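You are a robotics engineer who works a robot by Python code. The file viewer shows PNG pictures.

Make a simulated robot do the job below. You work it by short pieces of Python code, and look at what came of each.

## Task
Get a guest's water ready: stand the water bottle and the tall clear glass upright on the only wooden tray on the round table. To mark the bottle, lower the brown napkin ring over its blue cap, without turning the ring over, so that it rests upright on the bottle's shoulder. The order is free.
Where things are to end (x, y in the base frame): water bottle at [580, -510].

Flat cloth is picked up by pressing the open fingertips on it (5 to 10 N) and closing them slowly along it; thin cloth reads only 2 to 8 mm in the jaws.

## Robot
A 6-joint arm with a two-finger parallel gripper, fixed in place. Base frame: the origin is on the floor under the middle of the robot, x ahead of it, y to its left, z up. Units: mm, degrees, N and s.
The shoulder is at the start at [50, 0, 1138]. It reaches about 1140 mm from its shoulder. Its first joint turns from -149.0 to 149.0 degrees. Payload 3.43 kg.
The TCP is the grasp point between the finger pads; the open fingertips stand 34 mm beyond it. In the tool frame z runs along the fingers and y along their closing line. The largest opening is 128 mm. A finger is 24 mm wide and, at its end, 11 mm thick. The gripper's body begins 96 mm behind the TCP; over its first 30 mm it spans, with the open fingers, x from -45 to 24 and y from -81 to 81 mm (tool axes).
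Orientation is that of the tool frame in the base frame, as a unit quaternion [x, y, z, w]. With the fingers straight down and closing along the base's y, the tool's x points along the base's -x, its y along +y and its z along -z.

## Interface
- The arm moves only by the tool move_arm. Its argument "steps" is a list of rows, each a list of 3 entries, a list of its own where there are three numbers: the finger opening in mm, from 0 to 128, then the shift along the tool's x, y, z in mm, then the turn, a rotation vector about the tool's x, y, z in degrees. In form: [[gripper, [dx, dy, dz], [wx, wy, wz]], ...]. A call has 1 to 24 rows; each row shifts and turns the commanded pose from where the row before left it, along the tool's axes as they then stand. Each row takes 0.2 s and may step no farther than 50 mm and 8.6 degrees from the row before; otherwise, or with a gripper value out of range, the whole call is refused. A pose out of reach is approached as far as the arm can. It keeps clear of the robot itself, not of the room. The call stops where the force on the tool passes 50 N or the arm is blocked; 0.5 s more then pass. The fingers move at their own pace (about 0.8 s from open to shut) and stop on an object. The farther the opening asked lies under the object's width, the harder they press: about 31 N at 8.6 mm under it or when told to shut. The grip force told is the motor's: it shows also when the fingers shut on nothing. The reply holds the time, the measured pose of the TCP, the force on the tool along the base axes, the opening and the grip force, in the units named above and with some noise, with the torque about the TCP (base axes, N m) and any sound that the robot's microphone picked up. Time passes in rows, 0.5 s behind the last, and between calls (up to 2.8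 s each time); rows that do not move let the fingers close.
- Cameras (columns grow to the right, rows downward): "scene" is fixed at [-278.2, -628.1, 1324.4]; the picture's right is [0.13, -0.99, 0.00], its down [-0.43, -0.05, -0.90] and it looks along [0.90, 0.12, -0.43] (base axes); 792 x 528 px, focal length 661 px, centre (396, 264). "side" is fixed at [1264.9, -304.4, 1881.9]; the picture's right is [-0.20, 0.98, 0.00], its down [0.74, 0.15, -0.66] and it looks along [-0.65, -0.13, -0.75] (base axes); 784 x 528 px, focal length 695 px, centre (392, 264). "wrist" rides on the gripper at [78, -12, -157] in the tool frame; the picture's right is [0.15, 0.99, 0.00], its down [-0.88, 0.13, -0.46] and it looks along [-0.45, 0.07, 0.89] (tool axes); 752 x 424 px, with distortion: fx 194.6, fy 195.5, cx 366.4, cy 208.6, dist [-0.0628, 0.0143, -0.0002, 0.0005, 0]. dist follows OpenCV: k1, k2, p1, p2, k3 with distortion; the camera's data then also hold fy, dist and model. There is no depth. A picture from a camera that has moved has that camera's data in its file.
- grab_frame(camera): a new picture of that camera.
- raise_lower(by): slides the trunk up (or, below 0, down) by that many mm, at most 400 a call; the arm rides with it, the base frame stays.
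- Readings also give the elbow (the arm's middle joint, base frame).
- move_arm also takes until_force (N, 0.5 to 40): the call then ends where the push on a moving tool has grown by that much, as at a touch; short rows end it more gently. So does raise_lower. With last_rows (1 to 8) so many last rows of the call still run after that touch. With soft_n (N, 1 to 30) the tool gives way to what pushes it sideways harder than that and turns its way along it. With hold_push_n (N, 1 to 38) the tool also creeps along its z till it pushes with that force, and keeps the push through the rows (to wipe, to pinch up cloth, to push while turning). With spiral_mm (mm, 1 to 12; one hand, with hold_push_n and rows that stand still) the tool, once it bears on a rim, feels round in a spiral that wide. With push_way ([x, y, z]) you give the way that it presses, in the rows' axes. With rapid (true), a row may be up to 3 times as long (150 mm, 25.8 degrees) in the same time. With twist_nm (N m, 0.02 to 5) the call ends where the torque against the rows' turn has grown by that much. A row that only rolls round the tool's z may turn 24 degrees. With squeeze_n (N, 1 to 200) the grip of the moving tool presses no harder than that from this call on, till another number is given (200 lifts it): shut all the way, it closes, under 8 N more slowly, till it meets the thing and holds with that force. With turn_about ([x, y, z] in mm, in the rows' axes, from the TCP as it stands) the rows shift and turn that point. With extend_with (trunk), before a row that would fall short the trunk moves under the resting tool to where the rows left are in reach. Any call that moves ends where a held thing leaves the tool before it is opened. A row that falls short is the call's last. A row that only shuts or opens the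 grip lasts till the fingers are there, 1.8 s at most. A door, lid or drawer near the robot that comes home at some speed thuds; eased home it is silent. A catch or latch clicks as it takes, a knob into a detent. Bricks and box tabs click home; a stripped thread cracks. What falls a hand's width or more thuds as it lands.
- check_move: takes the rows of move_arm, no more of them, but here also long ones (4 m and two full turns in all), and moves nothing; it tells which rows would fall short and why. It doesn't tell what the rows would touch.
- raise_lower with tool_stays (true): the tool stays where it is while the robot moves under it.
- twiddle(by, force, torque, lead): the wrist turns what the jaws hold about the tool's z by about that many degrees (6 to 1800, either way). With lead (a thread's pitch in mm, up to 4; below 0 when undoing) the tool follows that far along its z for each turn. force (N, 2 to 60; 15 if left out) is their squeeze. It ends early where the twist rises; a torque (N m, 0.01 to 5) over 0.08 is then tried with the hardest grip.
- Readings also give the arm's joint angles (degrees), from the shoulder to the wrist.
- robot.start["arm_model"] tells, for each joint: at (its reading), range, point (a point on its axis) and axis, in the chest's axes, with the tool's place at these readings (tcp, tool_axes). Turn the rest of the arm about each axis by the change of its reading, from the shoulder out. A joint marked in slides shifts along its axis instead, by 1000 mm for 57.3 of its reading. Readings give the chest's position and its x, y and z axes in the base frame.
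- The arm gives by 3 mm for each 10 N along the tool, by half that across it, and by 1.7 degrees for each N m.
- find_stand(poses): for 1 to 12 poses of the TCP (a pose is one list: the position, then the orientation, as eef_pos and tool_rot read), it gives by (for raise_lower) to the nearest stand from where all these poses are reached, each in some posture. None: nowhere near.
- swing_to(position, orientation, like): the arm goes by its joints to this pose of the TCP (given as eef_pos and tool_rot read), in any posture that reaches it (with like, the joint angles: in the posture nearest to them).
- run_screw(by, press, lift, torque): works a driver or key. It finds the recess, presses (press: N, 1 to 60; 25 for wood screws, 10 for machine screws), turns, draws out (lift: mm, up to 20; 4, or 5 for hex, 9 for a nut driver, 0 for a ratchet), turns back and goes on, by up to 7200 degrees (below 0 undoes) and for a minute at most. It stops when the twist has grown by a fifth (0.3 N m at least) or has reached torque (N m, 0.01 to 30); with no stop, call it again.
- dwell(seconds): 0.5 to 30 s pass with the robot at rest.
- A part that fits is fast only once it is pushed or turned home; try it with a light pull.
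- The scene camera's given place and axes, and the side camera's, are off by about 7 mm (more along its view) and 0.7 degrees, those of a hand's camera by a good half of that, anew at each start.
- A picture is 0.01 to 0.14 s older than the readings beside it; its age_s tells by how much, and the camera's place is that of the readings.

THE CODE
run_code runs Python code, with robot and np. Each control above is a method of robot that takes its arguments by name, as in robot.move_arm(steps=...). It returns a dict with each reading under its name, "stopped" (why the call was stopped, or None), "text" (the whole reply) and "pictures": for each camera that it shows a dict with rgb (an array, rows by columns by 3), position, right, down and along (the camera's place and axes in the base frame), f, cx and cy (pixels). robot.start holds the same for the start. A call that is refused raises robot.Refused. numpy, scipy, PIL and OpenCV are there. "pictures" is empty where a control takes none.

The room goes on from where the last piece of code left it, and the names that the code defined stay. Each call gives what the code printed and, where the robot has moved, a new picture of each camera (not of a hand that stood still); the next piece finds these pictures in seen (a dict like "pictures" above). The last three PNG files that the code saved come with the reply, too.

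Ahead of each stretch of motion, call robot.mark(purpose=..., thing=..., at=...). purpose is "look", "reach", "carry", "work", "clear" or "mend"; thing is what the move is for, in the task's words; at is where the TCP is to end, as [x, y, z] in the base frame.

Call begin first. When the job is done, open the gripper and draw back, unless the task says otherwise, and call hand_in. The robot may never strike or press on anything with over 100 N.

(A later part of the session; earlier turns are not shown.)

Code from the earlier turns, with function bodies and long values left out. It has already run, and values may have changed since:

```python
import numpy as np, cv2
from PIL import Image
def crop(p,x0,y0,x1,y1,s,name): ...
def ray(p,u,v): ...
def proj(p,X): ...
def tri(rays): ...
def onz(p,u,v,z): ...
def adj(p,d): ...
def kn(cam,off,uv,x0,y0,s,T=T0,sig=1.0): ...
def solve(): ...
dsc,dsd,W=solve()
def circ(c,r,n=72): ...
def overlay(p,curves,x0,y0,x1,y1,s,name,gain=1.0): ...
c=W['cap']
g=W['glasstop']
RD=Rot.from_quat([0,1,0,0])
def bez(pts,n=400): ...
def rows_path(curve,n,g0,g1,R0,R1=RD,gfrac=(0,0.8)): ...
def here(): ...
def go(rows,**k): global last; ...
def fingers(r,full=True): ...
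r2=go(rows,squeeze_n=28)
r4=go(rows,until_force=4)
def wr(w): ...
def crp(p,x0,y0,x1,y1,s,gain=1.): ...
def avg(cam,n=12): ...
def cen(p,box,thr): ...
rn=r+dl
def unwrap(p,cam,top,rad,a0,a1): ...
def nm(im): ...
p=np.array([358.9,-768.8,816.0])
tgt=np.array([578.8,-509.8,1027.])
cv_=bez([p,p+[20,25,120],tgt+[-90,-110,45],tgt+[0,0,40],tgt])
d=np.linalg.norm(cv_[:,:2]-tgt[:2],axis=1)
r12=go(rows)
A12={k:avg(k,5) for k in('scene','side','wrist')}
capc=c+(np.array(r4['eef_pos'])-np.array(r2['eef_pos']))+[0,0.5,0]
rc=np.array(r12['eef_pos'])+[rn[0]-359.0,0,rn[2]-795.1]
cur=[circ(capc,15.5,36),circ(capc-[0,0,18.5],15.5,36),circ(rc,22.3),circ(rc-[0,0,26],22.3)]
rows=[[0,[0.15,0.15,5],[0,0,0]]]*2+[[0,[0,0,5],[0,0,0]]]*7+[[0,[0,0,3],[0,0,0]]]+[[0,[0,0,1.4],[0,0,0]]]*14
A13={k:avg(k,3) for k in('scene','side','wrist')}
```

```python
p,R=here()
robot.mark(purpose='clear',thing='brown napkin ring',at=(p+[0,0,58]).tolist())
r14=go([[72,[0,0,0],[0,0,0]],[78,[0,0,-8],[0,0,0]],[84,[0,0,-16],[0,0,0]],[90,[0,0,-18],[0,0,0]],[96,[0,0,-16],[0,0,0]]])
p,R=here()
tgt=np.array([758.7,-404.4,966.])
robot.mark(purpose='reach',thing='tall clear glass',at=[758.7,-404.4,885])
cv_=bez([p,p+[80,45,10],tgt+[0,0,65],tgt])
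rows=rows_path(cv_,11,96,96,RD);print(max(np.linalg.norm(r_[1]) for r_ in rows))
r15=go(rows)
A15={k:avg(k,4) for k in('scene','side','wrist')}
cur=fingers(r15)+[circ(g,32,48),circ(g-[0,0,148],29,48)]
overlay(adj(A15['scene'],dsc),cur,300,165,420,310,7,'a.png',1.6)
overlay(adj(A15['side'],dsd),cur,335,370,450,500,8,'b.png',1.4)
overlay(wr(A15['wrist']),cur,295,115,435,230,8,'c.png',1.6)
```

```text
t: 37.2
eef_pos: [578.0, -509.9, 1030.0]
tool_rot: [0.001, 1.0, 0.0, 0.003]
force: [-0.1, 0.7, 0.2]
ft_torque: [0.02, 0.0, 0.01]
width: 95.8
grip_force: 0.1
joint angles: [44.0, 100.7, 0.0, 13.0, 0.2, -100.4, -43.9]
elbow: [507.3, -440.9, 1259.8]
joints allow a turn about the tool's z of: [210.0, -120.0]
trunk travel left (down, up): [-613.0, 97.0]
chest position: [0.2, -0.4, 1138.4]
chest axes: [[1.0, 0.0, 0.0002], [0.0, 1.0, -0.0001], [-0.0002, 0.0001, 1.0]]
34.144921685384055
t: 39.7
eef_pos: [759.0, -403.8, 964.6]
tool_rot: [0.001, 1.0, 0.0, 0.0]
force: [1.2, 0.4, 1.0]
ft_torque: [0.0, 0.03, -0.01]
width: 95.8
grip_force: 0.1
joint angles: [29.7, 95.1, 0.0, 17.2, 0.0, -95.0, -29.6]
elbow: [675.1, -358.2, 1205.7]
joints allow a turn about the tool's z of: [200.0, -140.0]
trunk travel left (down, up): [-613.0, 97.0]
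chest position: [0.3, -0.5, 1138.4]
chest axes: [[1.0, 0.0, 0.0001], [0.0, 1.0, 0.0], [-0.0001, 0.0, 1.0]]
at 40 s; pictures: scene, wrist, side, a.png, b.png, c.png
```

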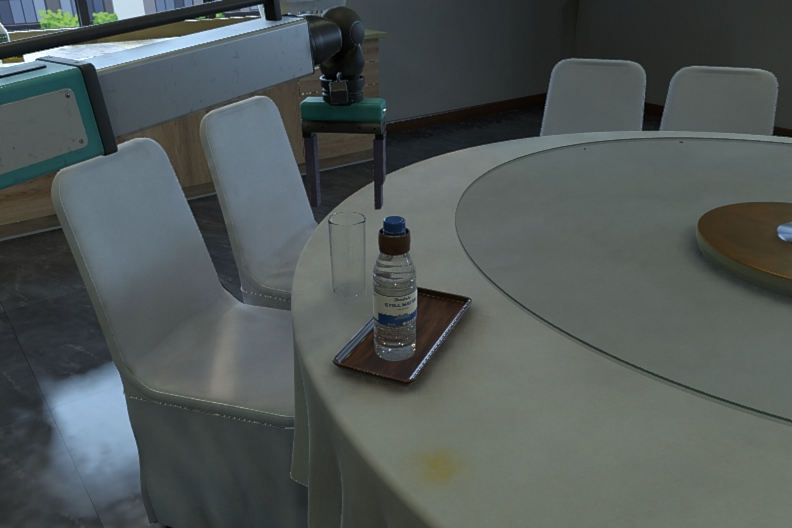

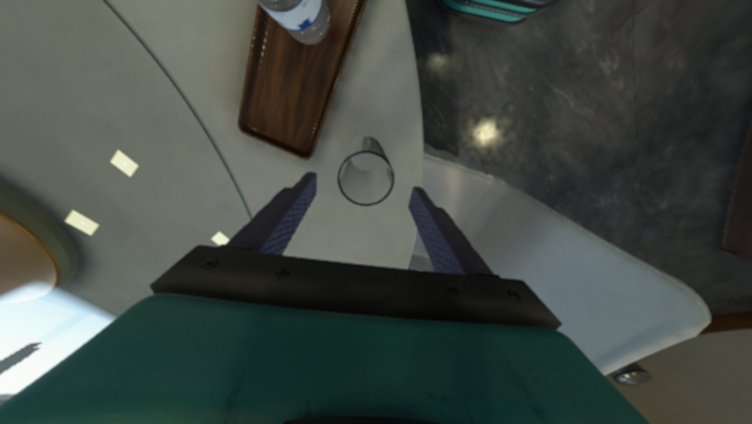

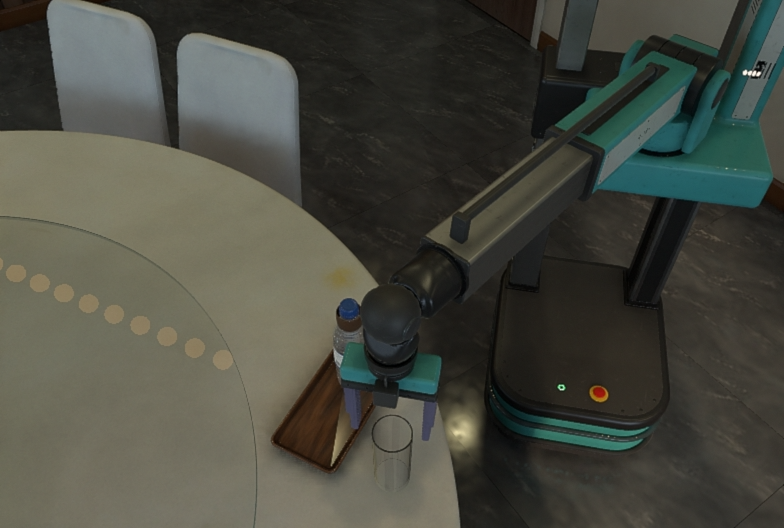

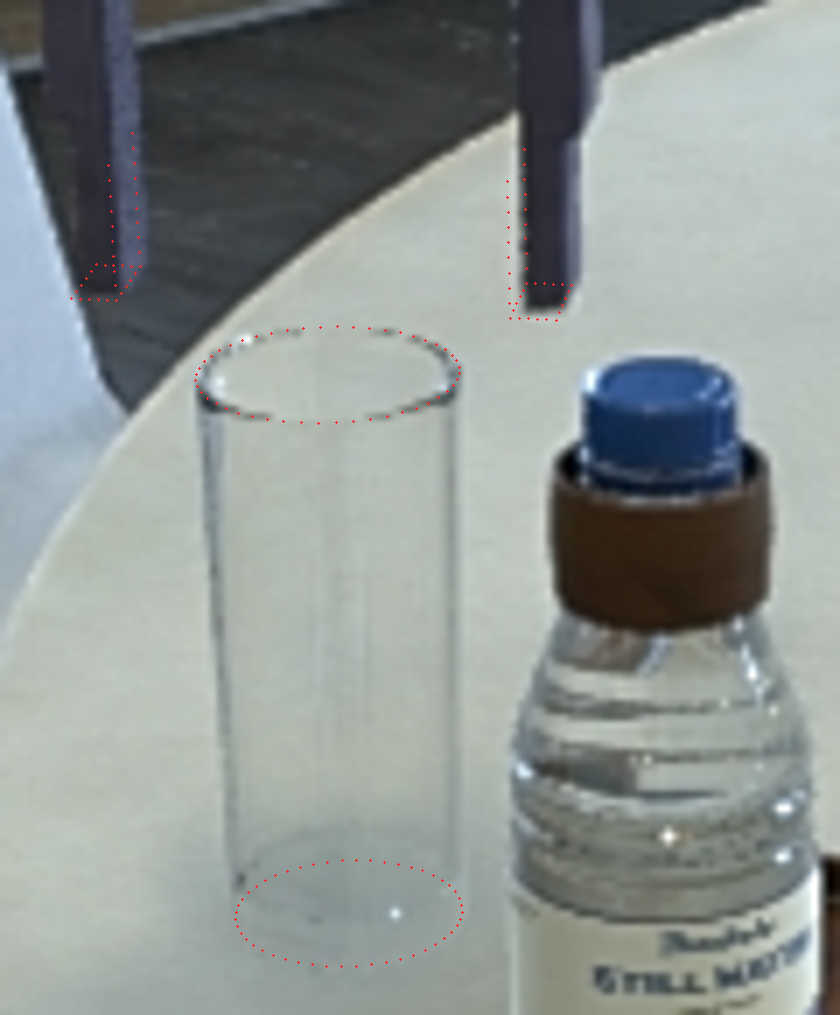

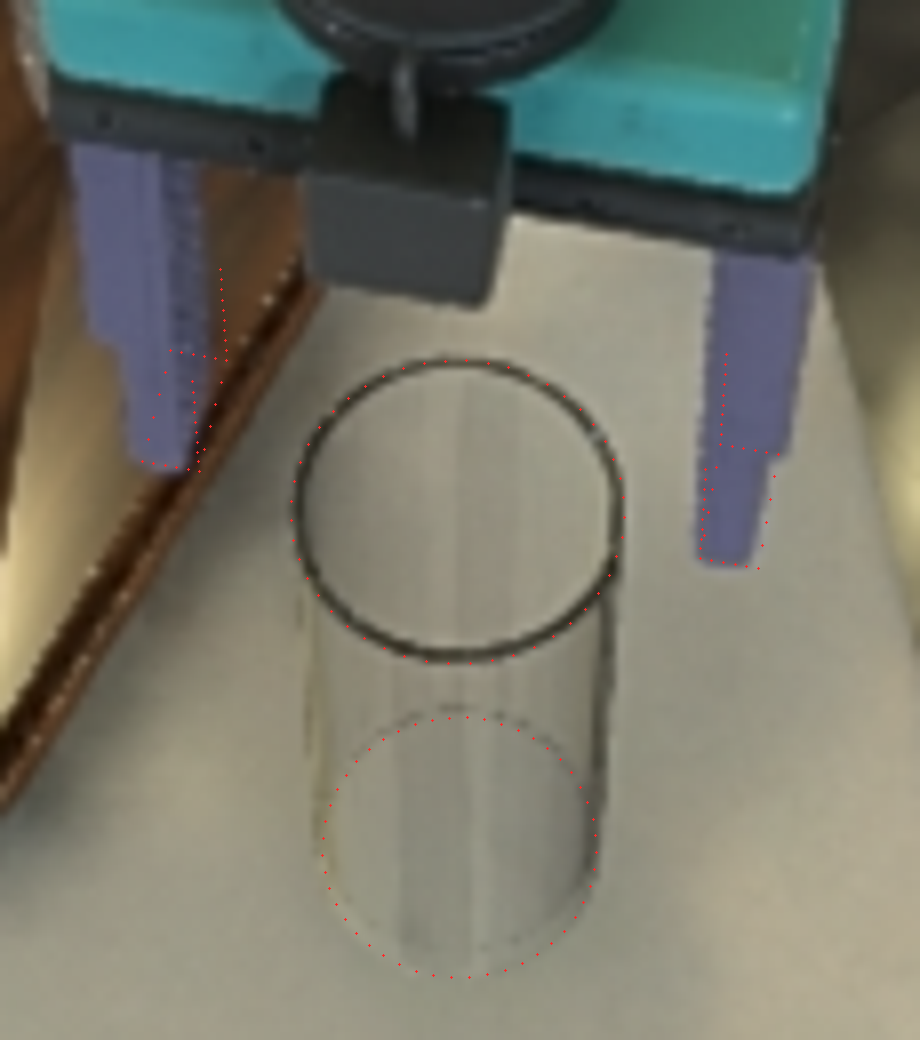

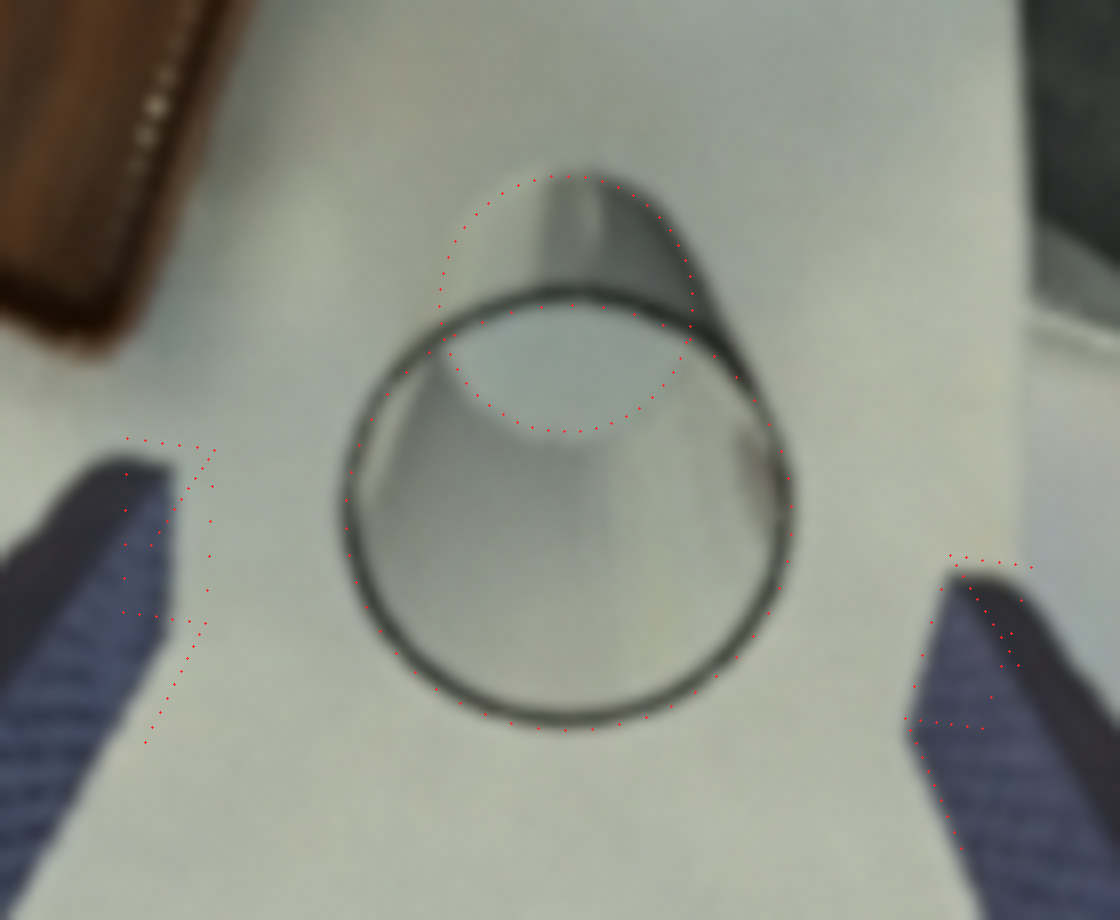

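```python
p,R=here()
tgt=np.array([p[0]-1.3,p[1]+0.9,892.])
robot.mark(purpose='reach',thing='tall clear glass',at=tgt.tolist())
rows=rows_path(bez([p,tgt+[0,0,45],tgt]),6,96,84,RD,gfrac=(0.5,1))+[[0,[0,0,0],[0,0,0]]]
r16=go(rows,squeeze_n=27)
tc=np.mean([W[k] for k in('tA','tB','tC','tD')],0);ax=(W['tC']+W['tD']-W['tA']-W['tB'])/2;print(tc,np.linalg.norm(ax));ax/=np.linalg.norm(ax);print(tc+55*ax)
```

```text
t: 42.1
eef_pos: [758.2, -403.9, 893.0]
tool_rot: [0.001, 1.0, 0.0, 0.0]
force: [1.1, 1.0, 0.5]
ft_torque: [-0.02, 0.01, 0.0]
width: 63.1
grip_force: 25.8
joint angles: [29.7, 90.0, 0.0, 16.9, 0.0, -90.1, -29.7]
elbow: [671.1, -353.7, 1139.5]
joints allow a turn about the tool's z of: [200.0, -140.0]
trunk travel left (down, up): [-613.0, 97.0]
chest position: [0.3, -0.5, 1138.4]
chest axes: [[1.0, 0.0, 0.0001], [0.0, 1.0, 0.0], [-0.0001, 0.0, 1.0]]
[ 633.92 -523.68  776.66] 271.55513756682086
[ 686.68 -539.22  776.89]
at 42 s; pictures: scene, wrist, side
```

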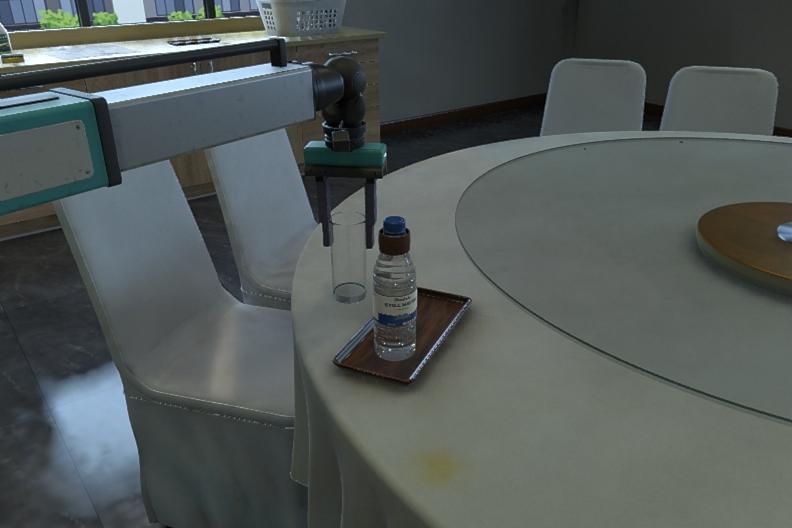

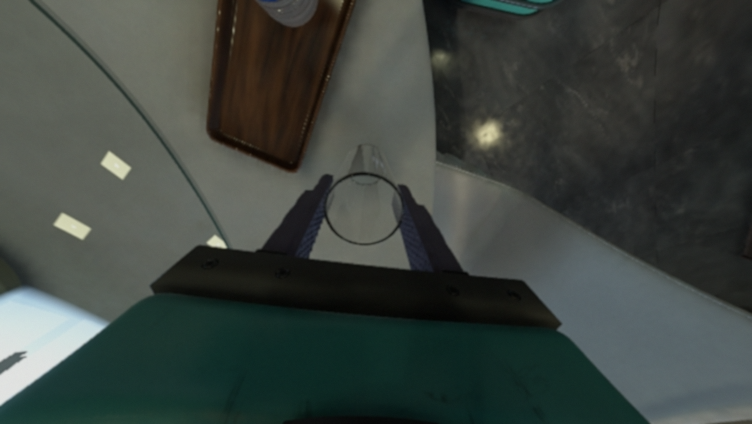

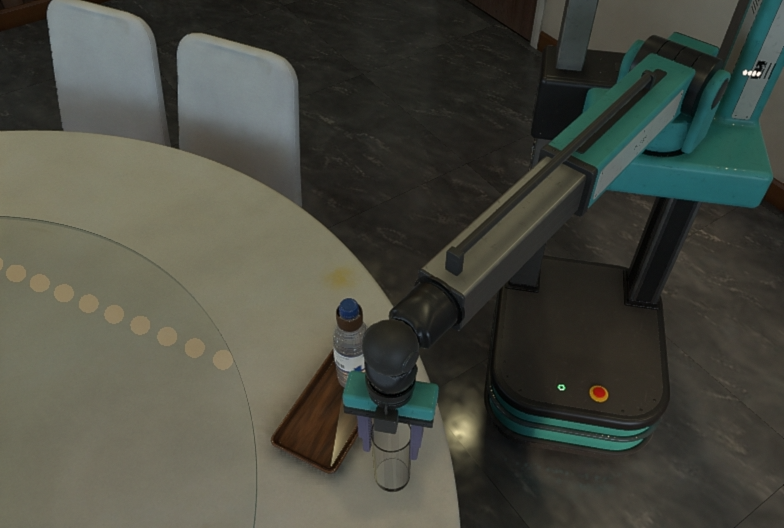

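```python
p,R=here()
tgt=np.array([691.5,-540,910.])
cv_=bez([p,p+[0,0,55],p+[0,0,55],tgt+[0,0,38],tgt+[0,0,38],tgt])
d=np.linalg.norm(cv_[:,:2]-tgt[:2],axis=1);print([(k,round(cv_[np.argmin(abs(d-k)),2]-893)) for k in(130,100,70,35,20)])
rows=rows_path(cv_,14,0,0,RD)
robot.mark(purpose='carry',thing='tall clear glass',at=[691.5,-540,897.5])
r17=go(rows)
```

```text
[(130, 45), (100, 51), (70, 52), (35, 50), (20, 47)]
t: 45.2
eef_pos: [691.8, -539.4, 907.8]
tool_rot: [0.001, 1.0, 0.001, 0.0]
force: [0.4, 0.8, -2.3]
ft_torque: [0.0, -0.01, 0.01]
width: 63.1
grip_force: 25.7
joint angles: [40.0, 91.2, 0.0, 18.2, 0.0, -91.2, -39.9]
elbow: [613.5, -475.1, 1152.7]
joints allow a turn about the tool's z of: [210.0, -130.0]
trunk travel left (down, up): [-613.0, 97.0]
chest position: [0.5, -0.6, 1138.4]
chest axes: [[1.0, 0.0, -0.0002], [0.0, 1.0, 0.0001], [0.0002, -0.0001, 1.0]]
at 45 s; pictures: scene, wrist, side
```

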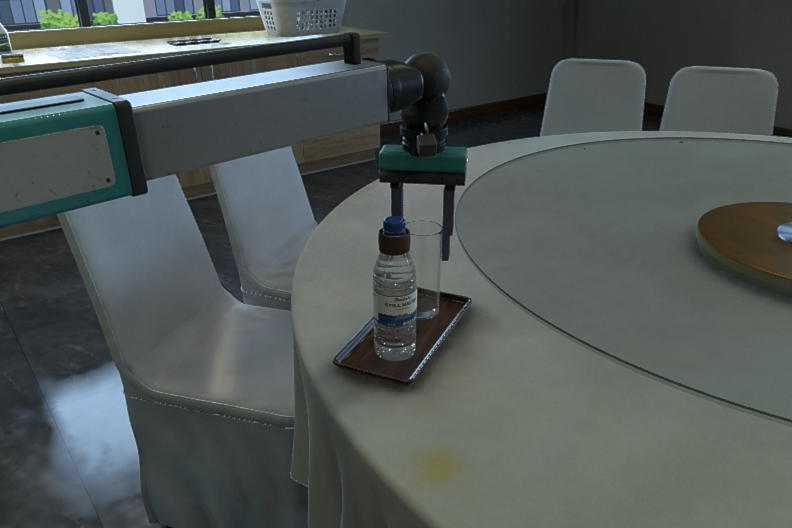

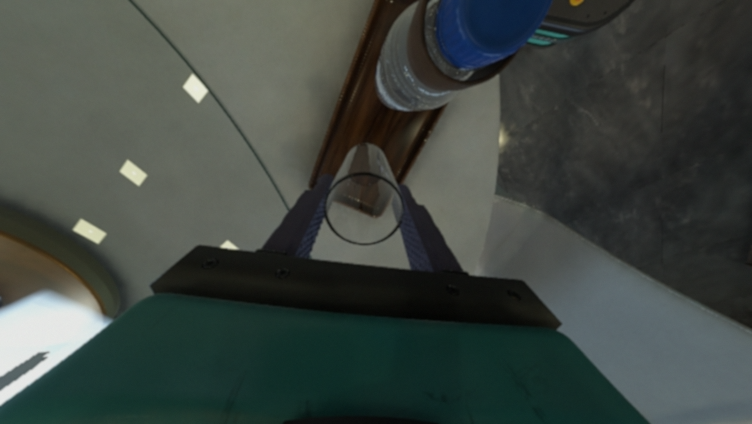

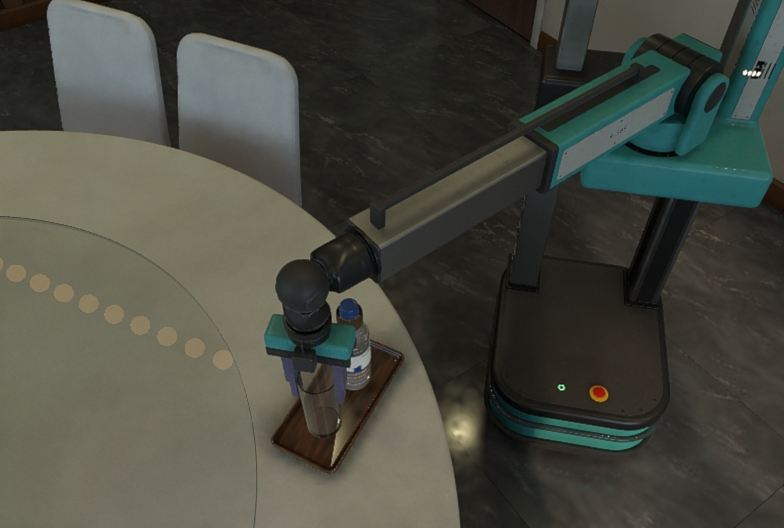

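```python
rows=[[0,[0,0,2.5],[0,0,0]]]*2+[[0,[0,0,1.4],[0,0,0]]]*10
r18=go(rows,until_force=3)
```

```text
t: 47.5
eef_pos: [691.5, -539.6, 899.8]
tool_rot: [0.001, 1.0, 0.001, 0.0]
force: [0.6, 0.1, -2.0]
ft_torque: [0.02, 0.0, -0.02]
width: 63.1
grip_force: 25.3
joint angles: [40.1, 90.5, 0.0, 18.3, 0.1, -90.5, -40.0]
elbow: [615.1, -477.1, 1141.6]
joints allow a turn about the tool's z of: [210.0, -130.0]
trunk travel left (down, up): [-613.0, 97.0]
chest position: [0.4, -0.6, 1138.3]
chest axes: [[1.0, 0.0, -0.0001], [0.0, 1.0, 0.0001], [0.0001, -0.0001, 1.0]]
stopped in row 9: the force on the tool changed by as much as was asked; the commanded pose now lies on the row's line, as far along as the tool got
at 47 s; pictures: scene, wrist, side
```

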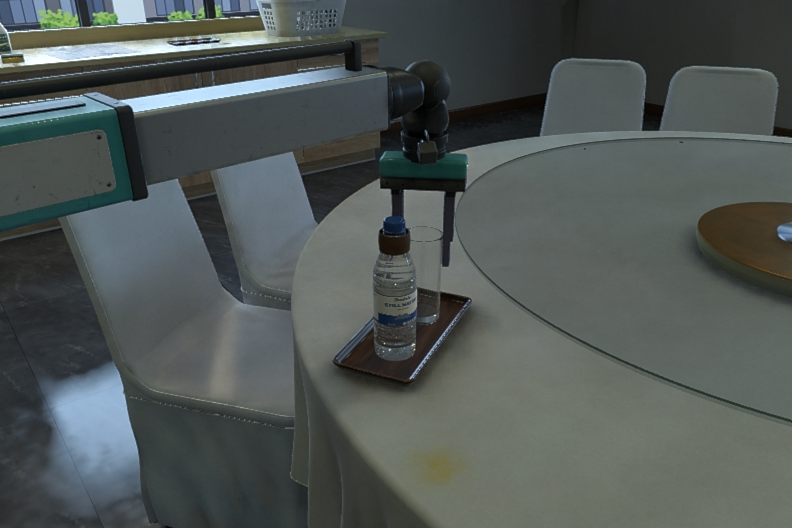

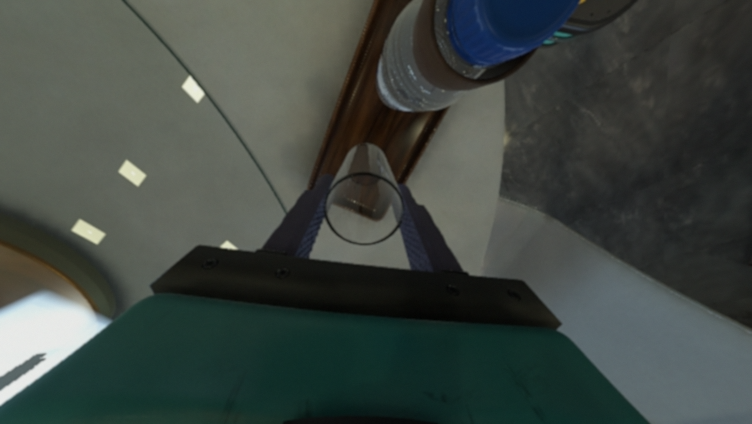

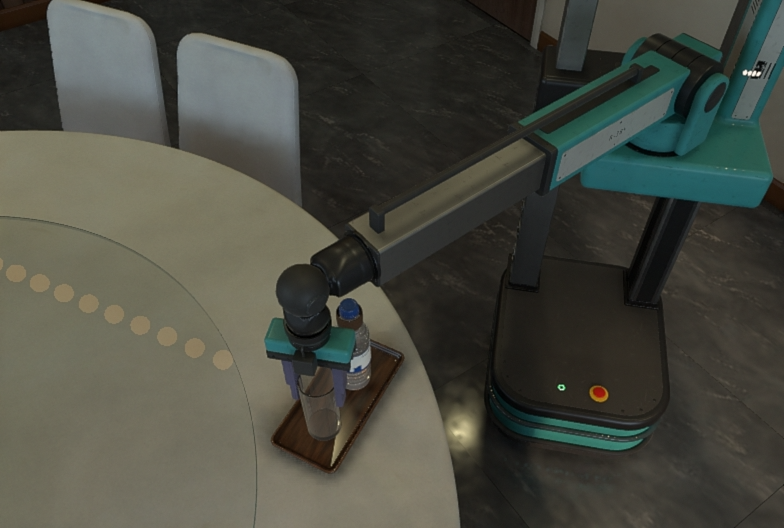

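```python
r19=go([[0,[0,0,1.5],[0,0,0]]])
p,R=here()
robot.mark(purpose='clear',thing='tall clear glass',at=(p+[0,0,165]).tolist())
rows=[[94,[0,0,0],[0,0,0]]]+rows_path(bez([p,p+[0,0,165]]),9,94,128,RD,gfrac=(0.1,0.9))
r20=go(rows)
A20={k:avg(k,4) for k in('scene','side','wrist')}
bc=np.array([580,-510,981.]);gc=np.array([692.3,-540.5,914.3])
cur=[circ(bc,15.5,24),circ(bc-[0,0,212],30,36),circ(gc,32,36),circ(gc-[0,0,148],29,36),np.array([W[k] for k in('tA','tB','tC','tD')])]
overlay(adj(A20['scene'],dsc),cur,320,195,490,395,5,'a.png',1.6)
overlay(adj(A20['side'],dsd),cur,255,280,420,485,5,'b.png',1.4)
```

```text
t: 47.9
eef_pos: [692.0, -539.4, 899.7]
tool_rot: [0.001, 1.0, 0.0, -0.001]
force: [-0.8, -0.2, 2.6]
ft_torque: [-0.01, 0.08, 0.0]
width: 63.1
grip_force: 25.4
joint angles: [40.0, 90.4, 0.0, 18.3, -0.1, -90.6, -39.9]
elbow: [617.5, -473.4, 1144.5]
joints allow a turn about the tool's z of: [210.0, -130.0]
trunk travel left (down, up): [-613.0, 97.0]
chest position: [0.1, -0.3, 1138.5]
chest axes: [[1.0, 0.0, 0.0003], [0.0, 1.0, -0.0002], [-0.0003, 0.0002, 1.0]]
t: 51.2
eef_pos: [692.7, -540.7, 1061.9]
tool_rot: [0.001, 1.0, 0.0, -0.001]
force: [-0.3, 0.2, -0.4]
ft_torque: [-0.02, 0.02, -0.02]
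width: 127.4
grip_force: 0.0
joint angles: [40.0, 101.4, 0.0, 19.2, 0.0, -101.4, -39.9]
elbow: [617.1, -479.0, 1290.1]
joints allow a turn about the tool's z of: [210.0, -130.0]
trunk travel left (down, up): [-614.0, 96.0]
chest position: [0.3, -0.5, 1138.4]
chest axes: [[1.0, 0.0, 0.0001], [0.0, 1.0, 0.0], [-0.0001, 0.0, 1.0]]
at 51 s; pictures: scene, wrist, side, a.png, b.png
```

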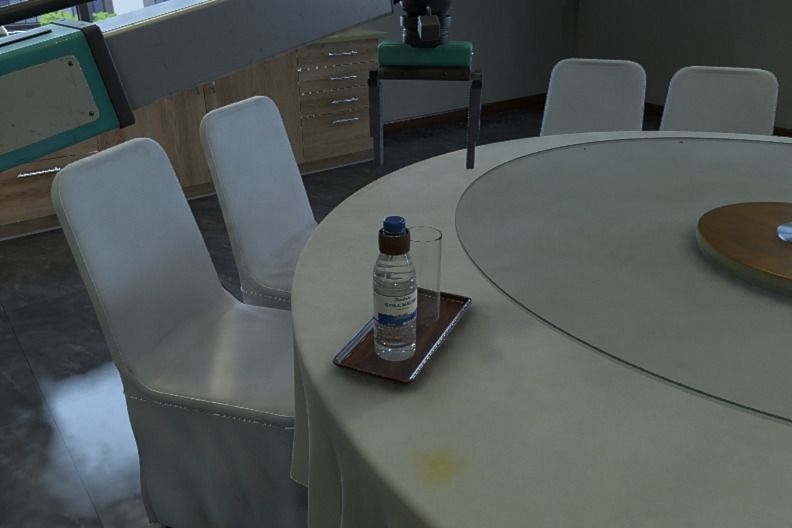

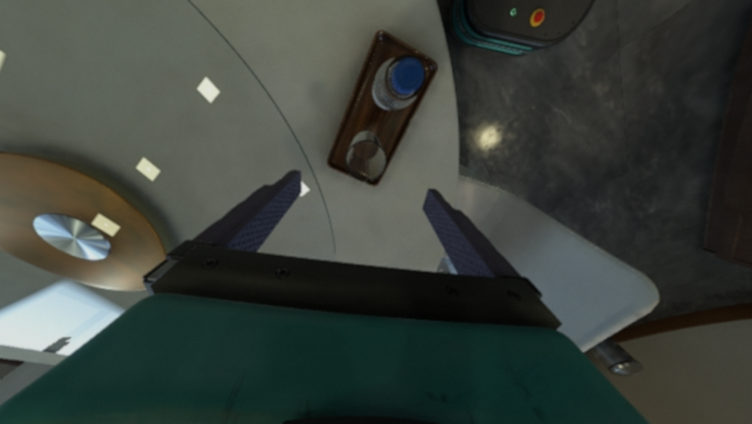

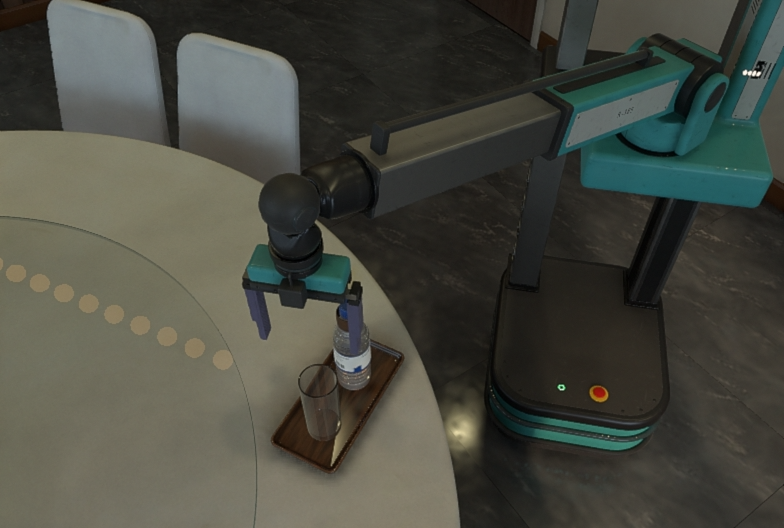

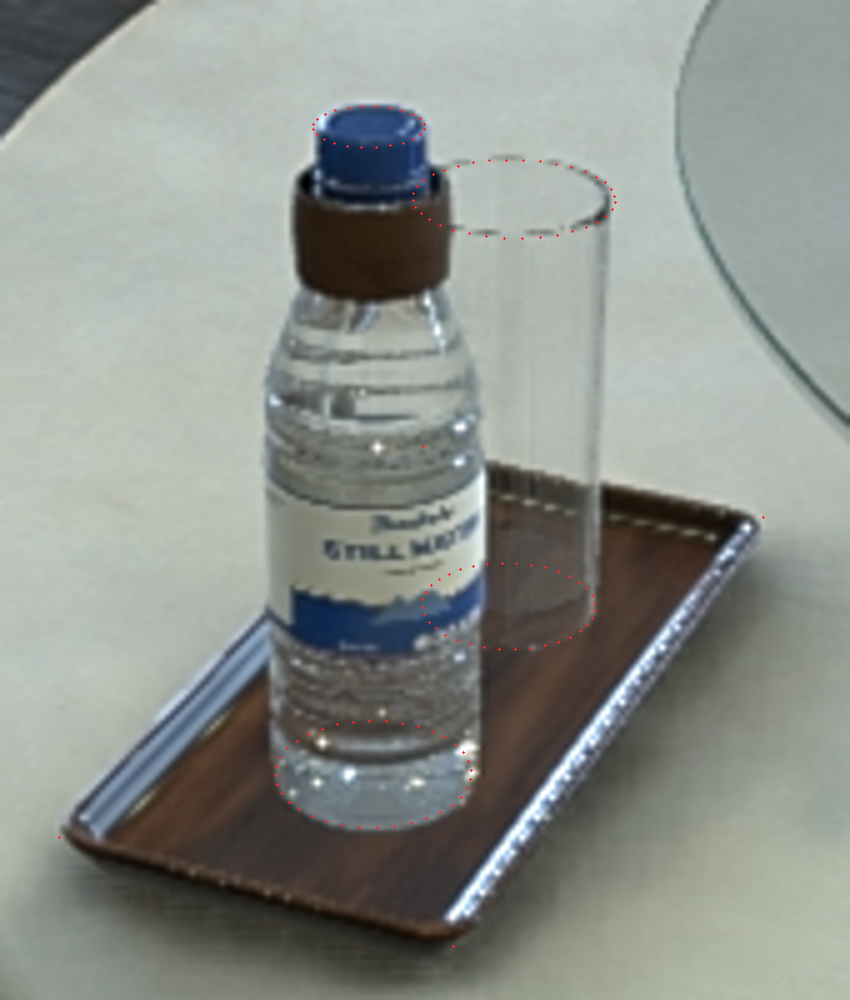

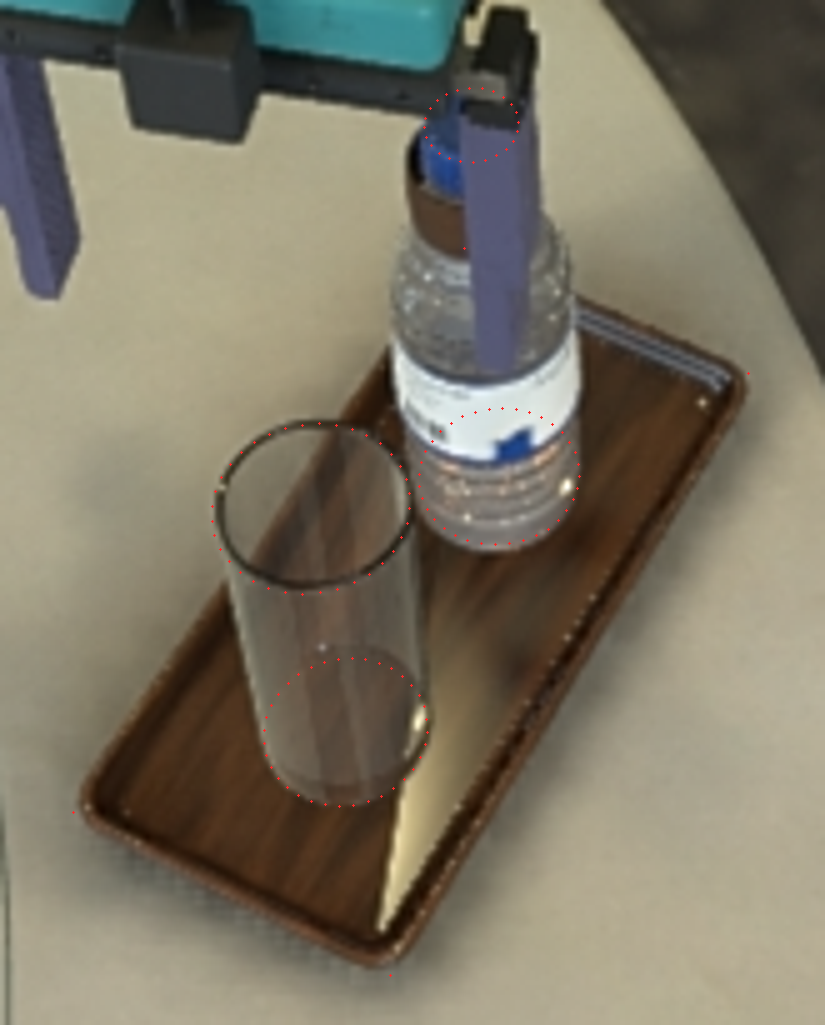

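Request:
hand_in()

```text
Handed in.
```

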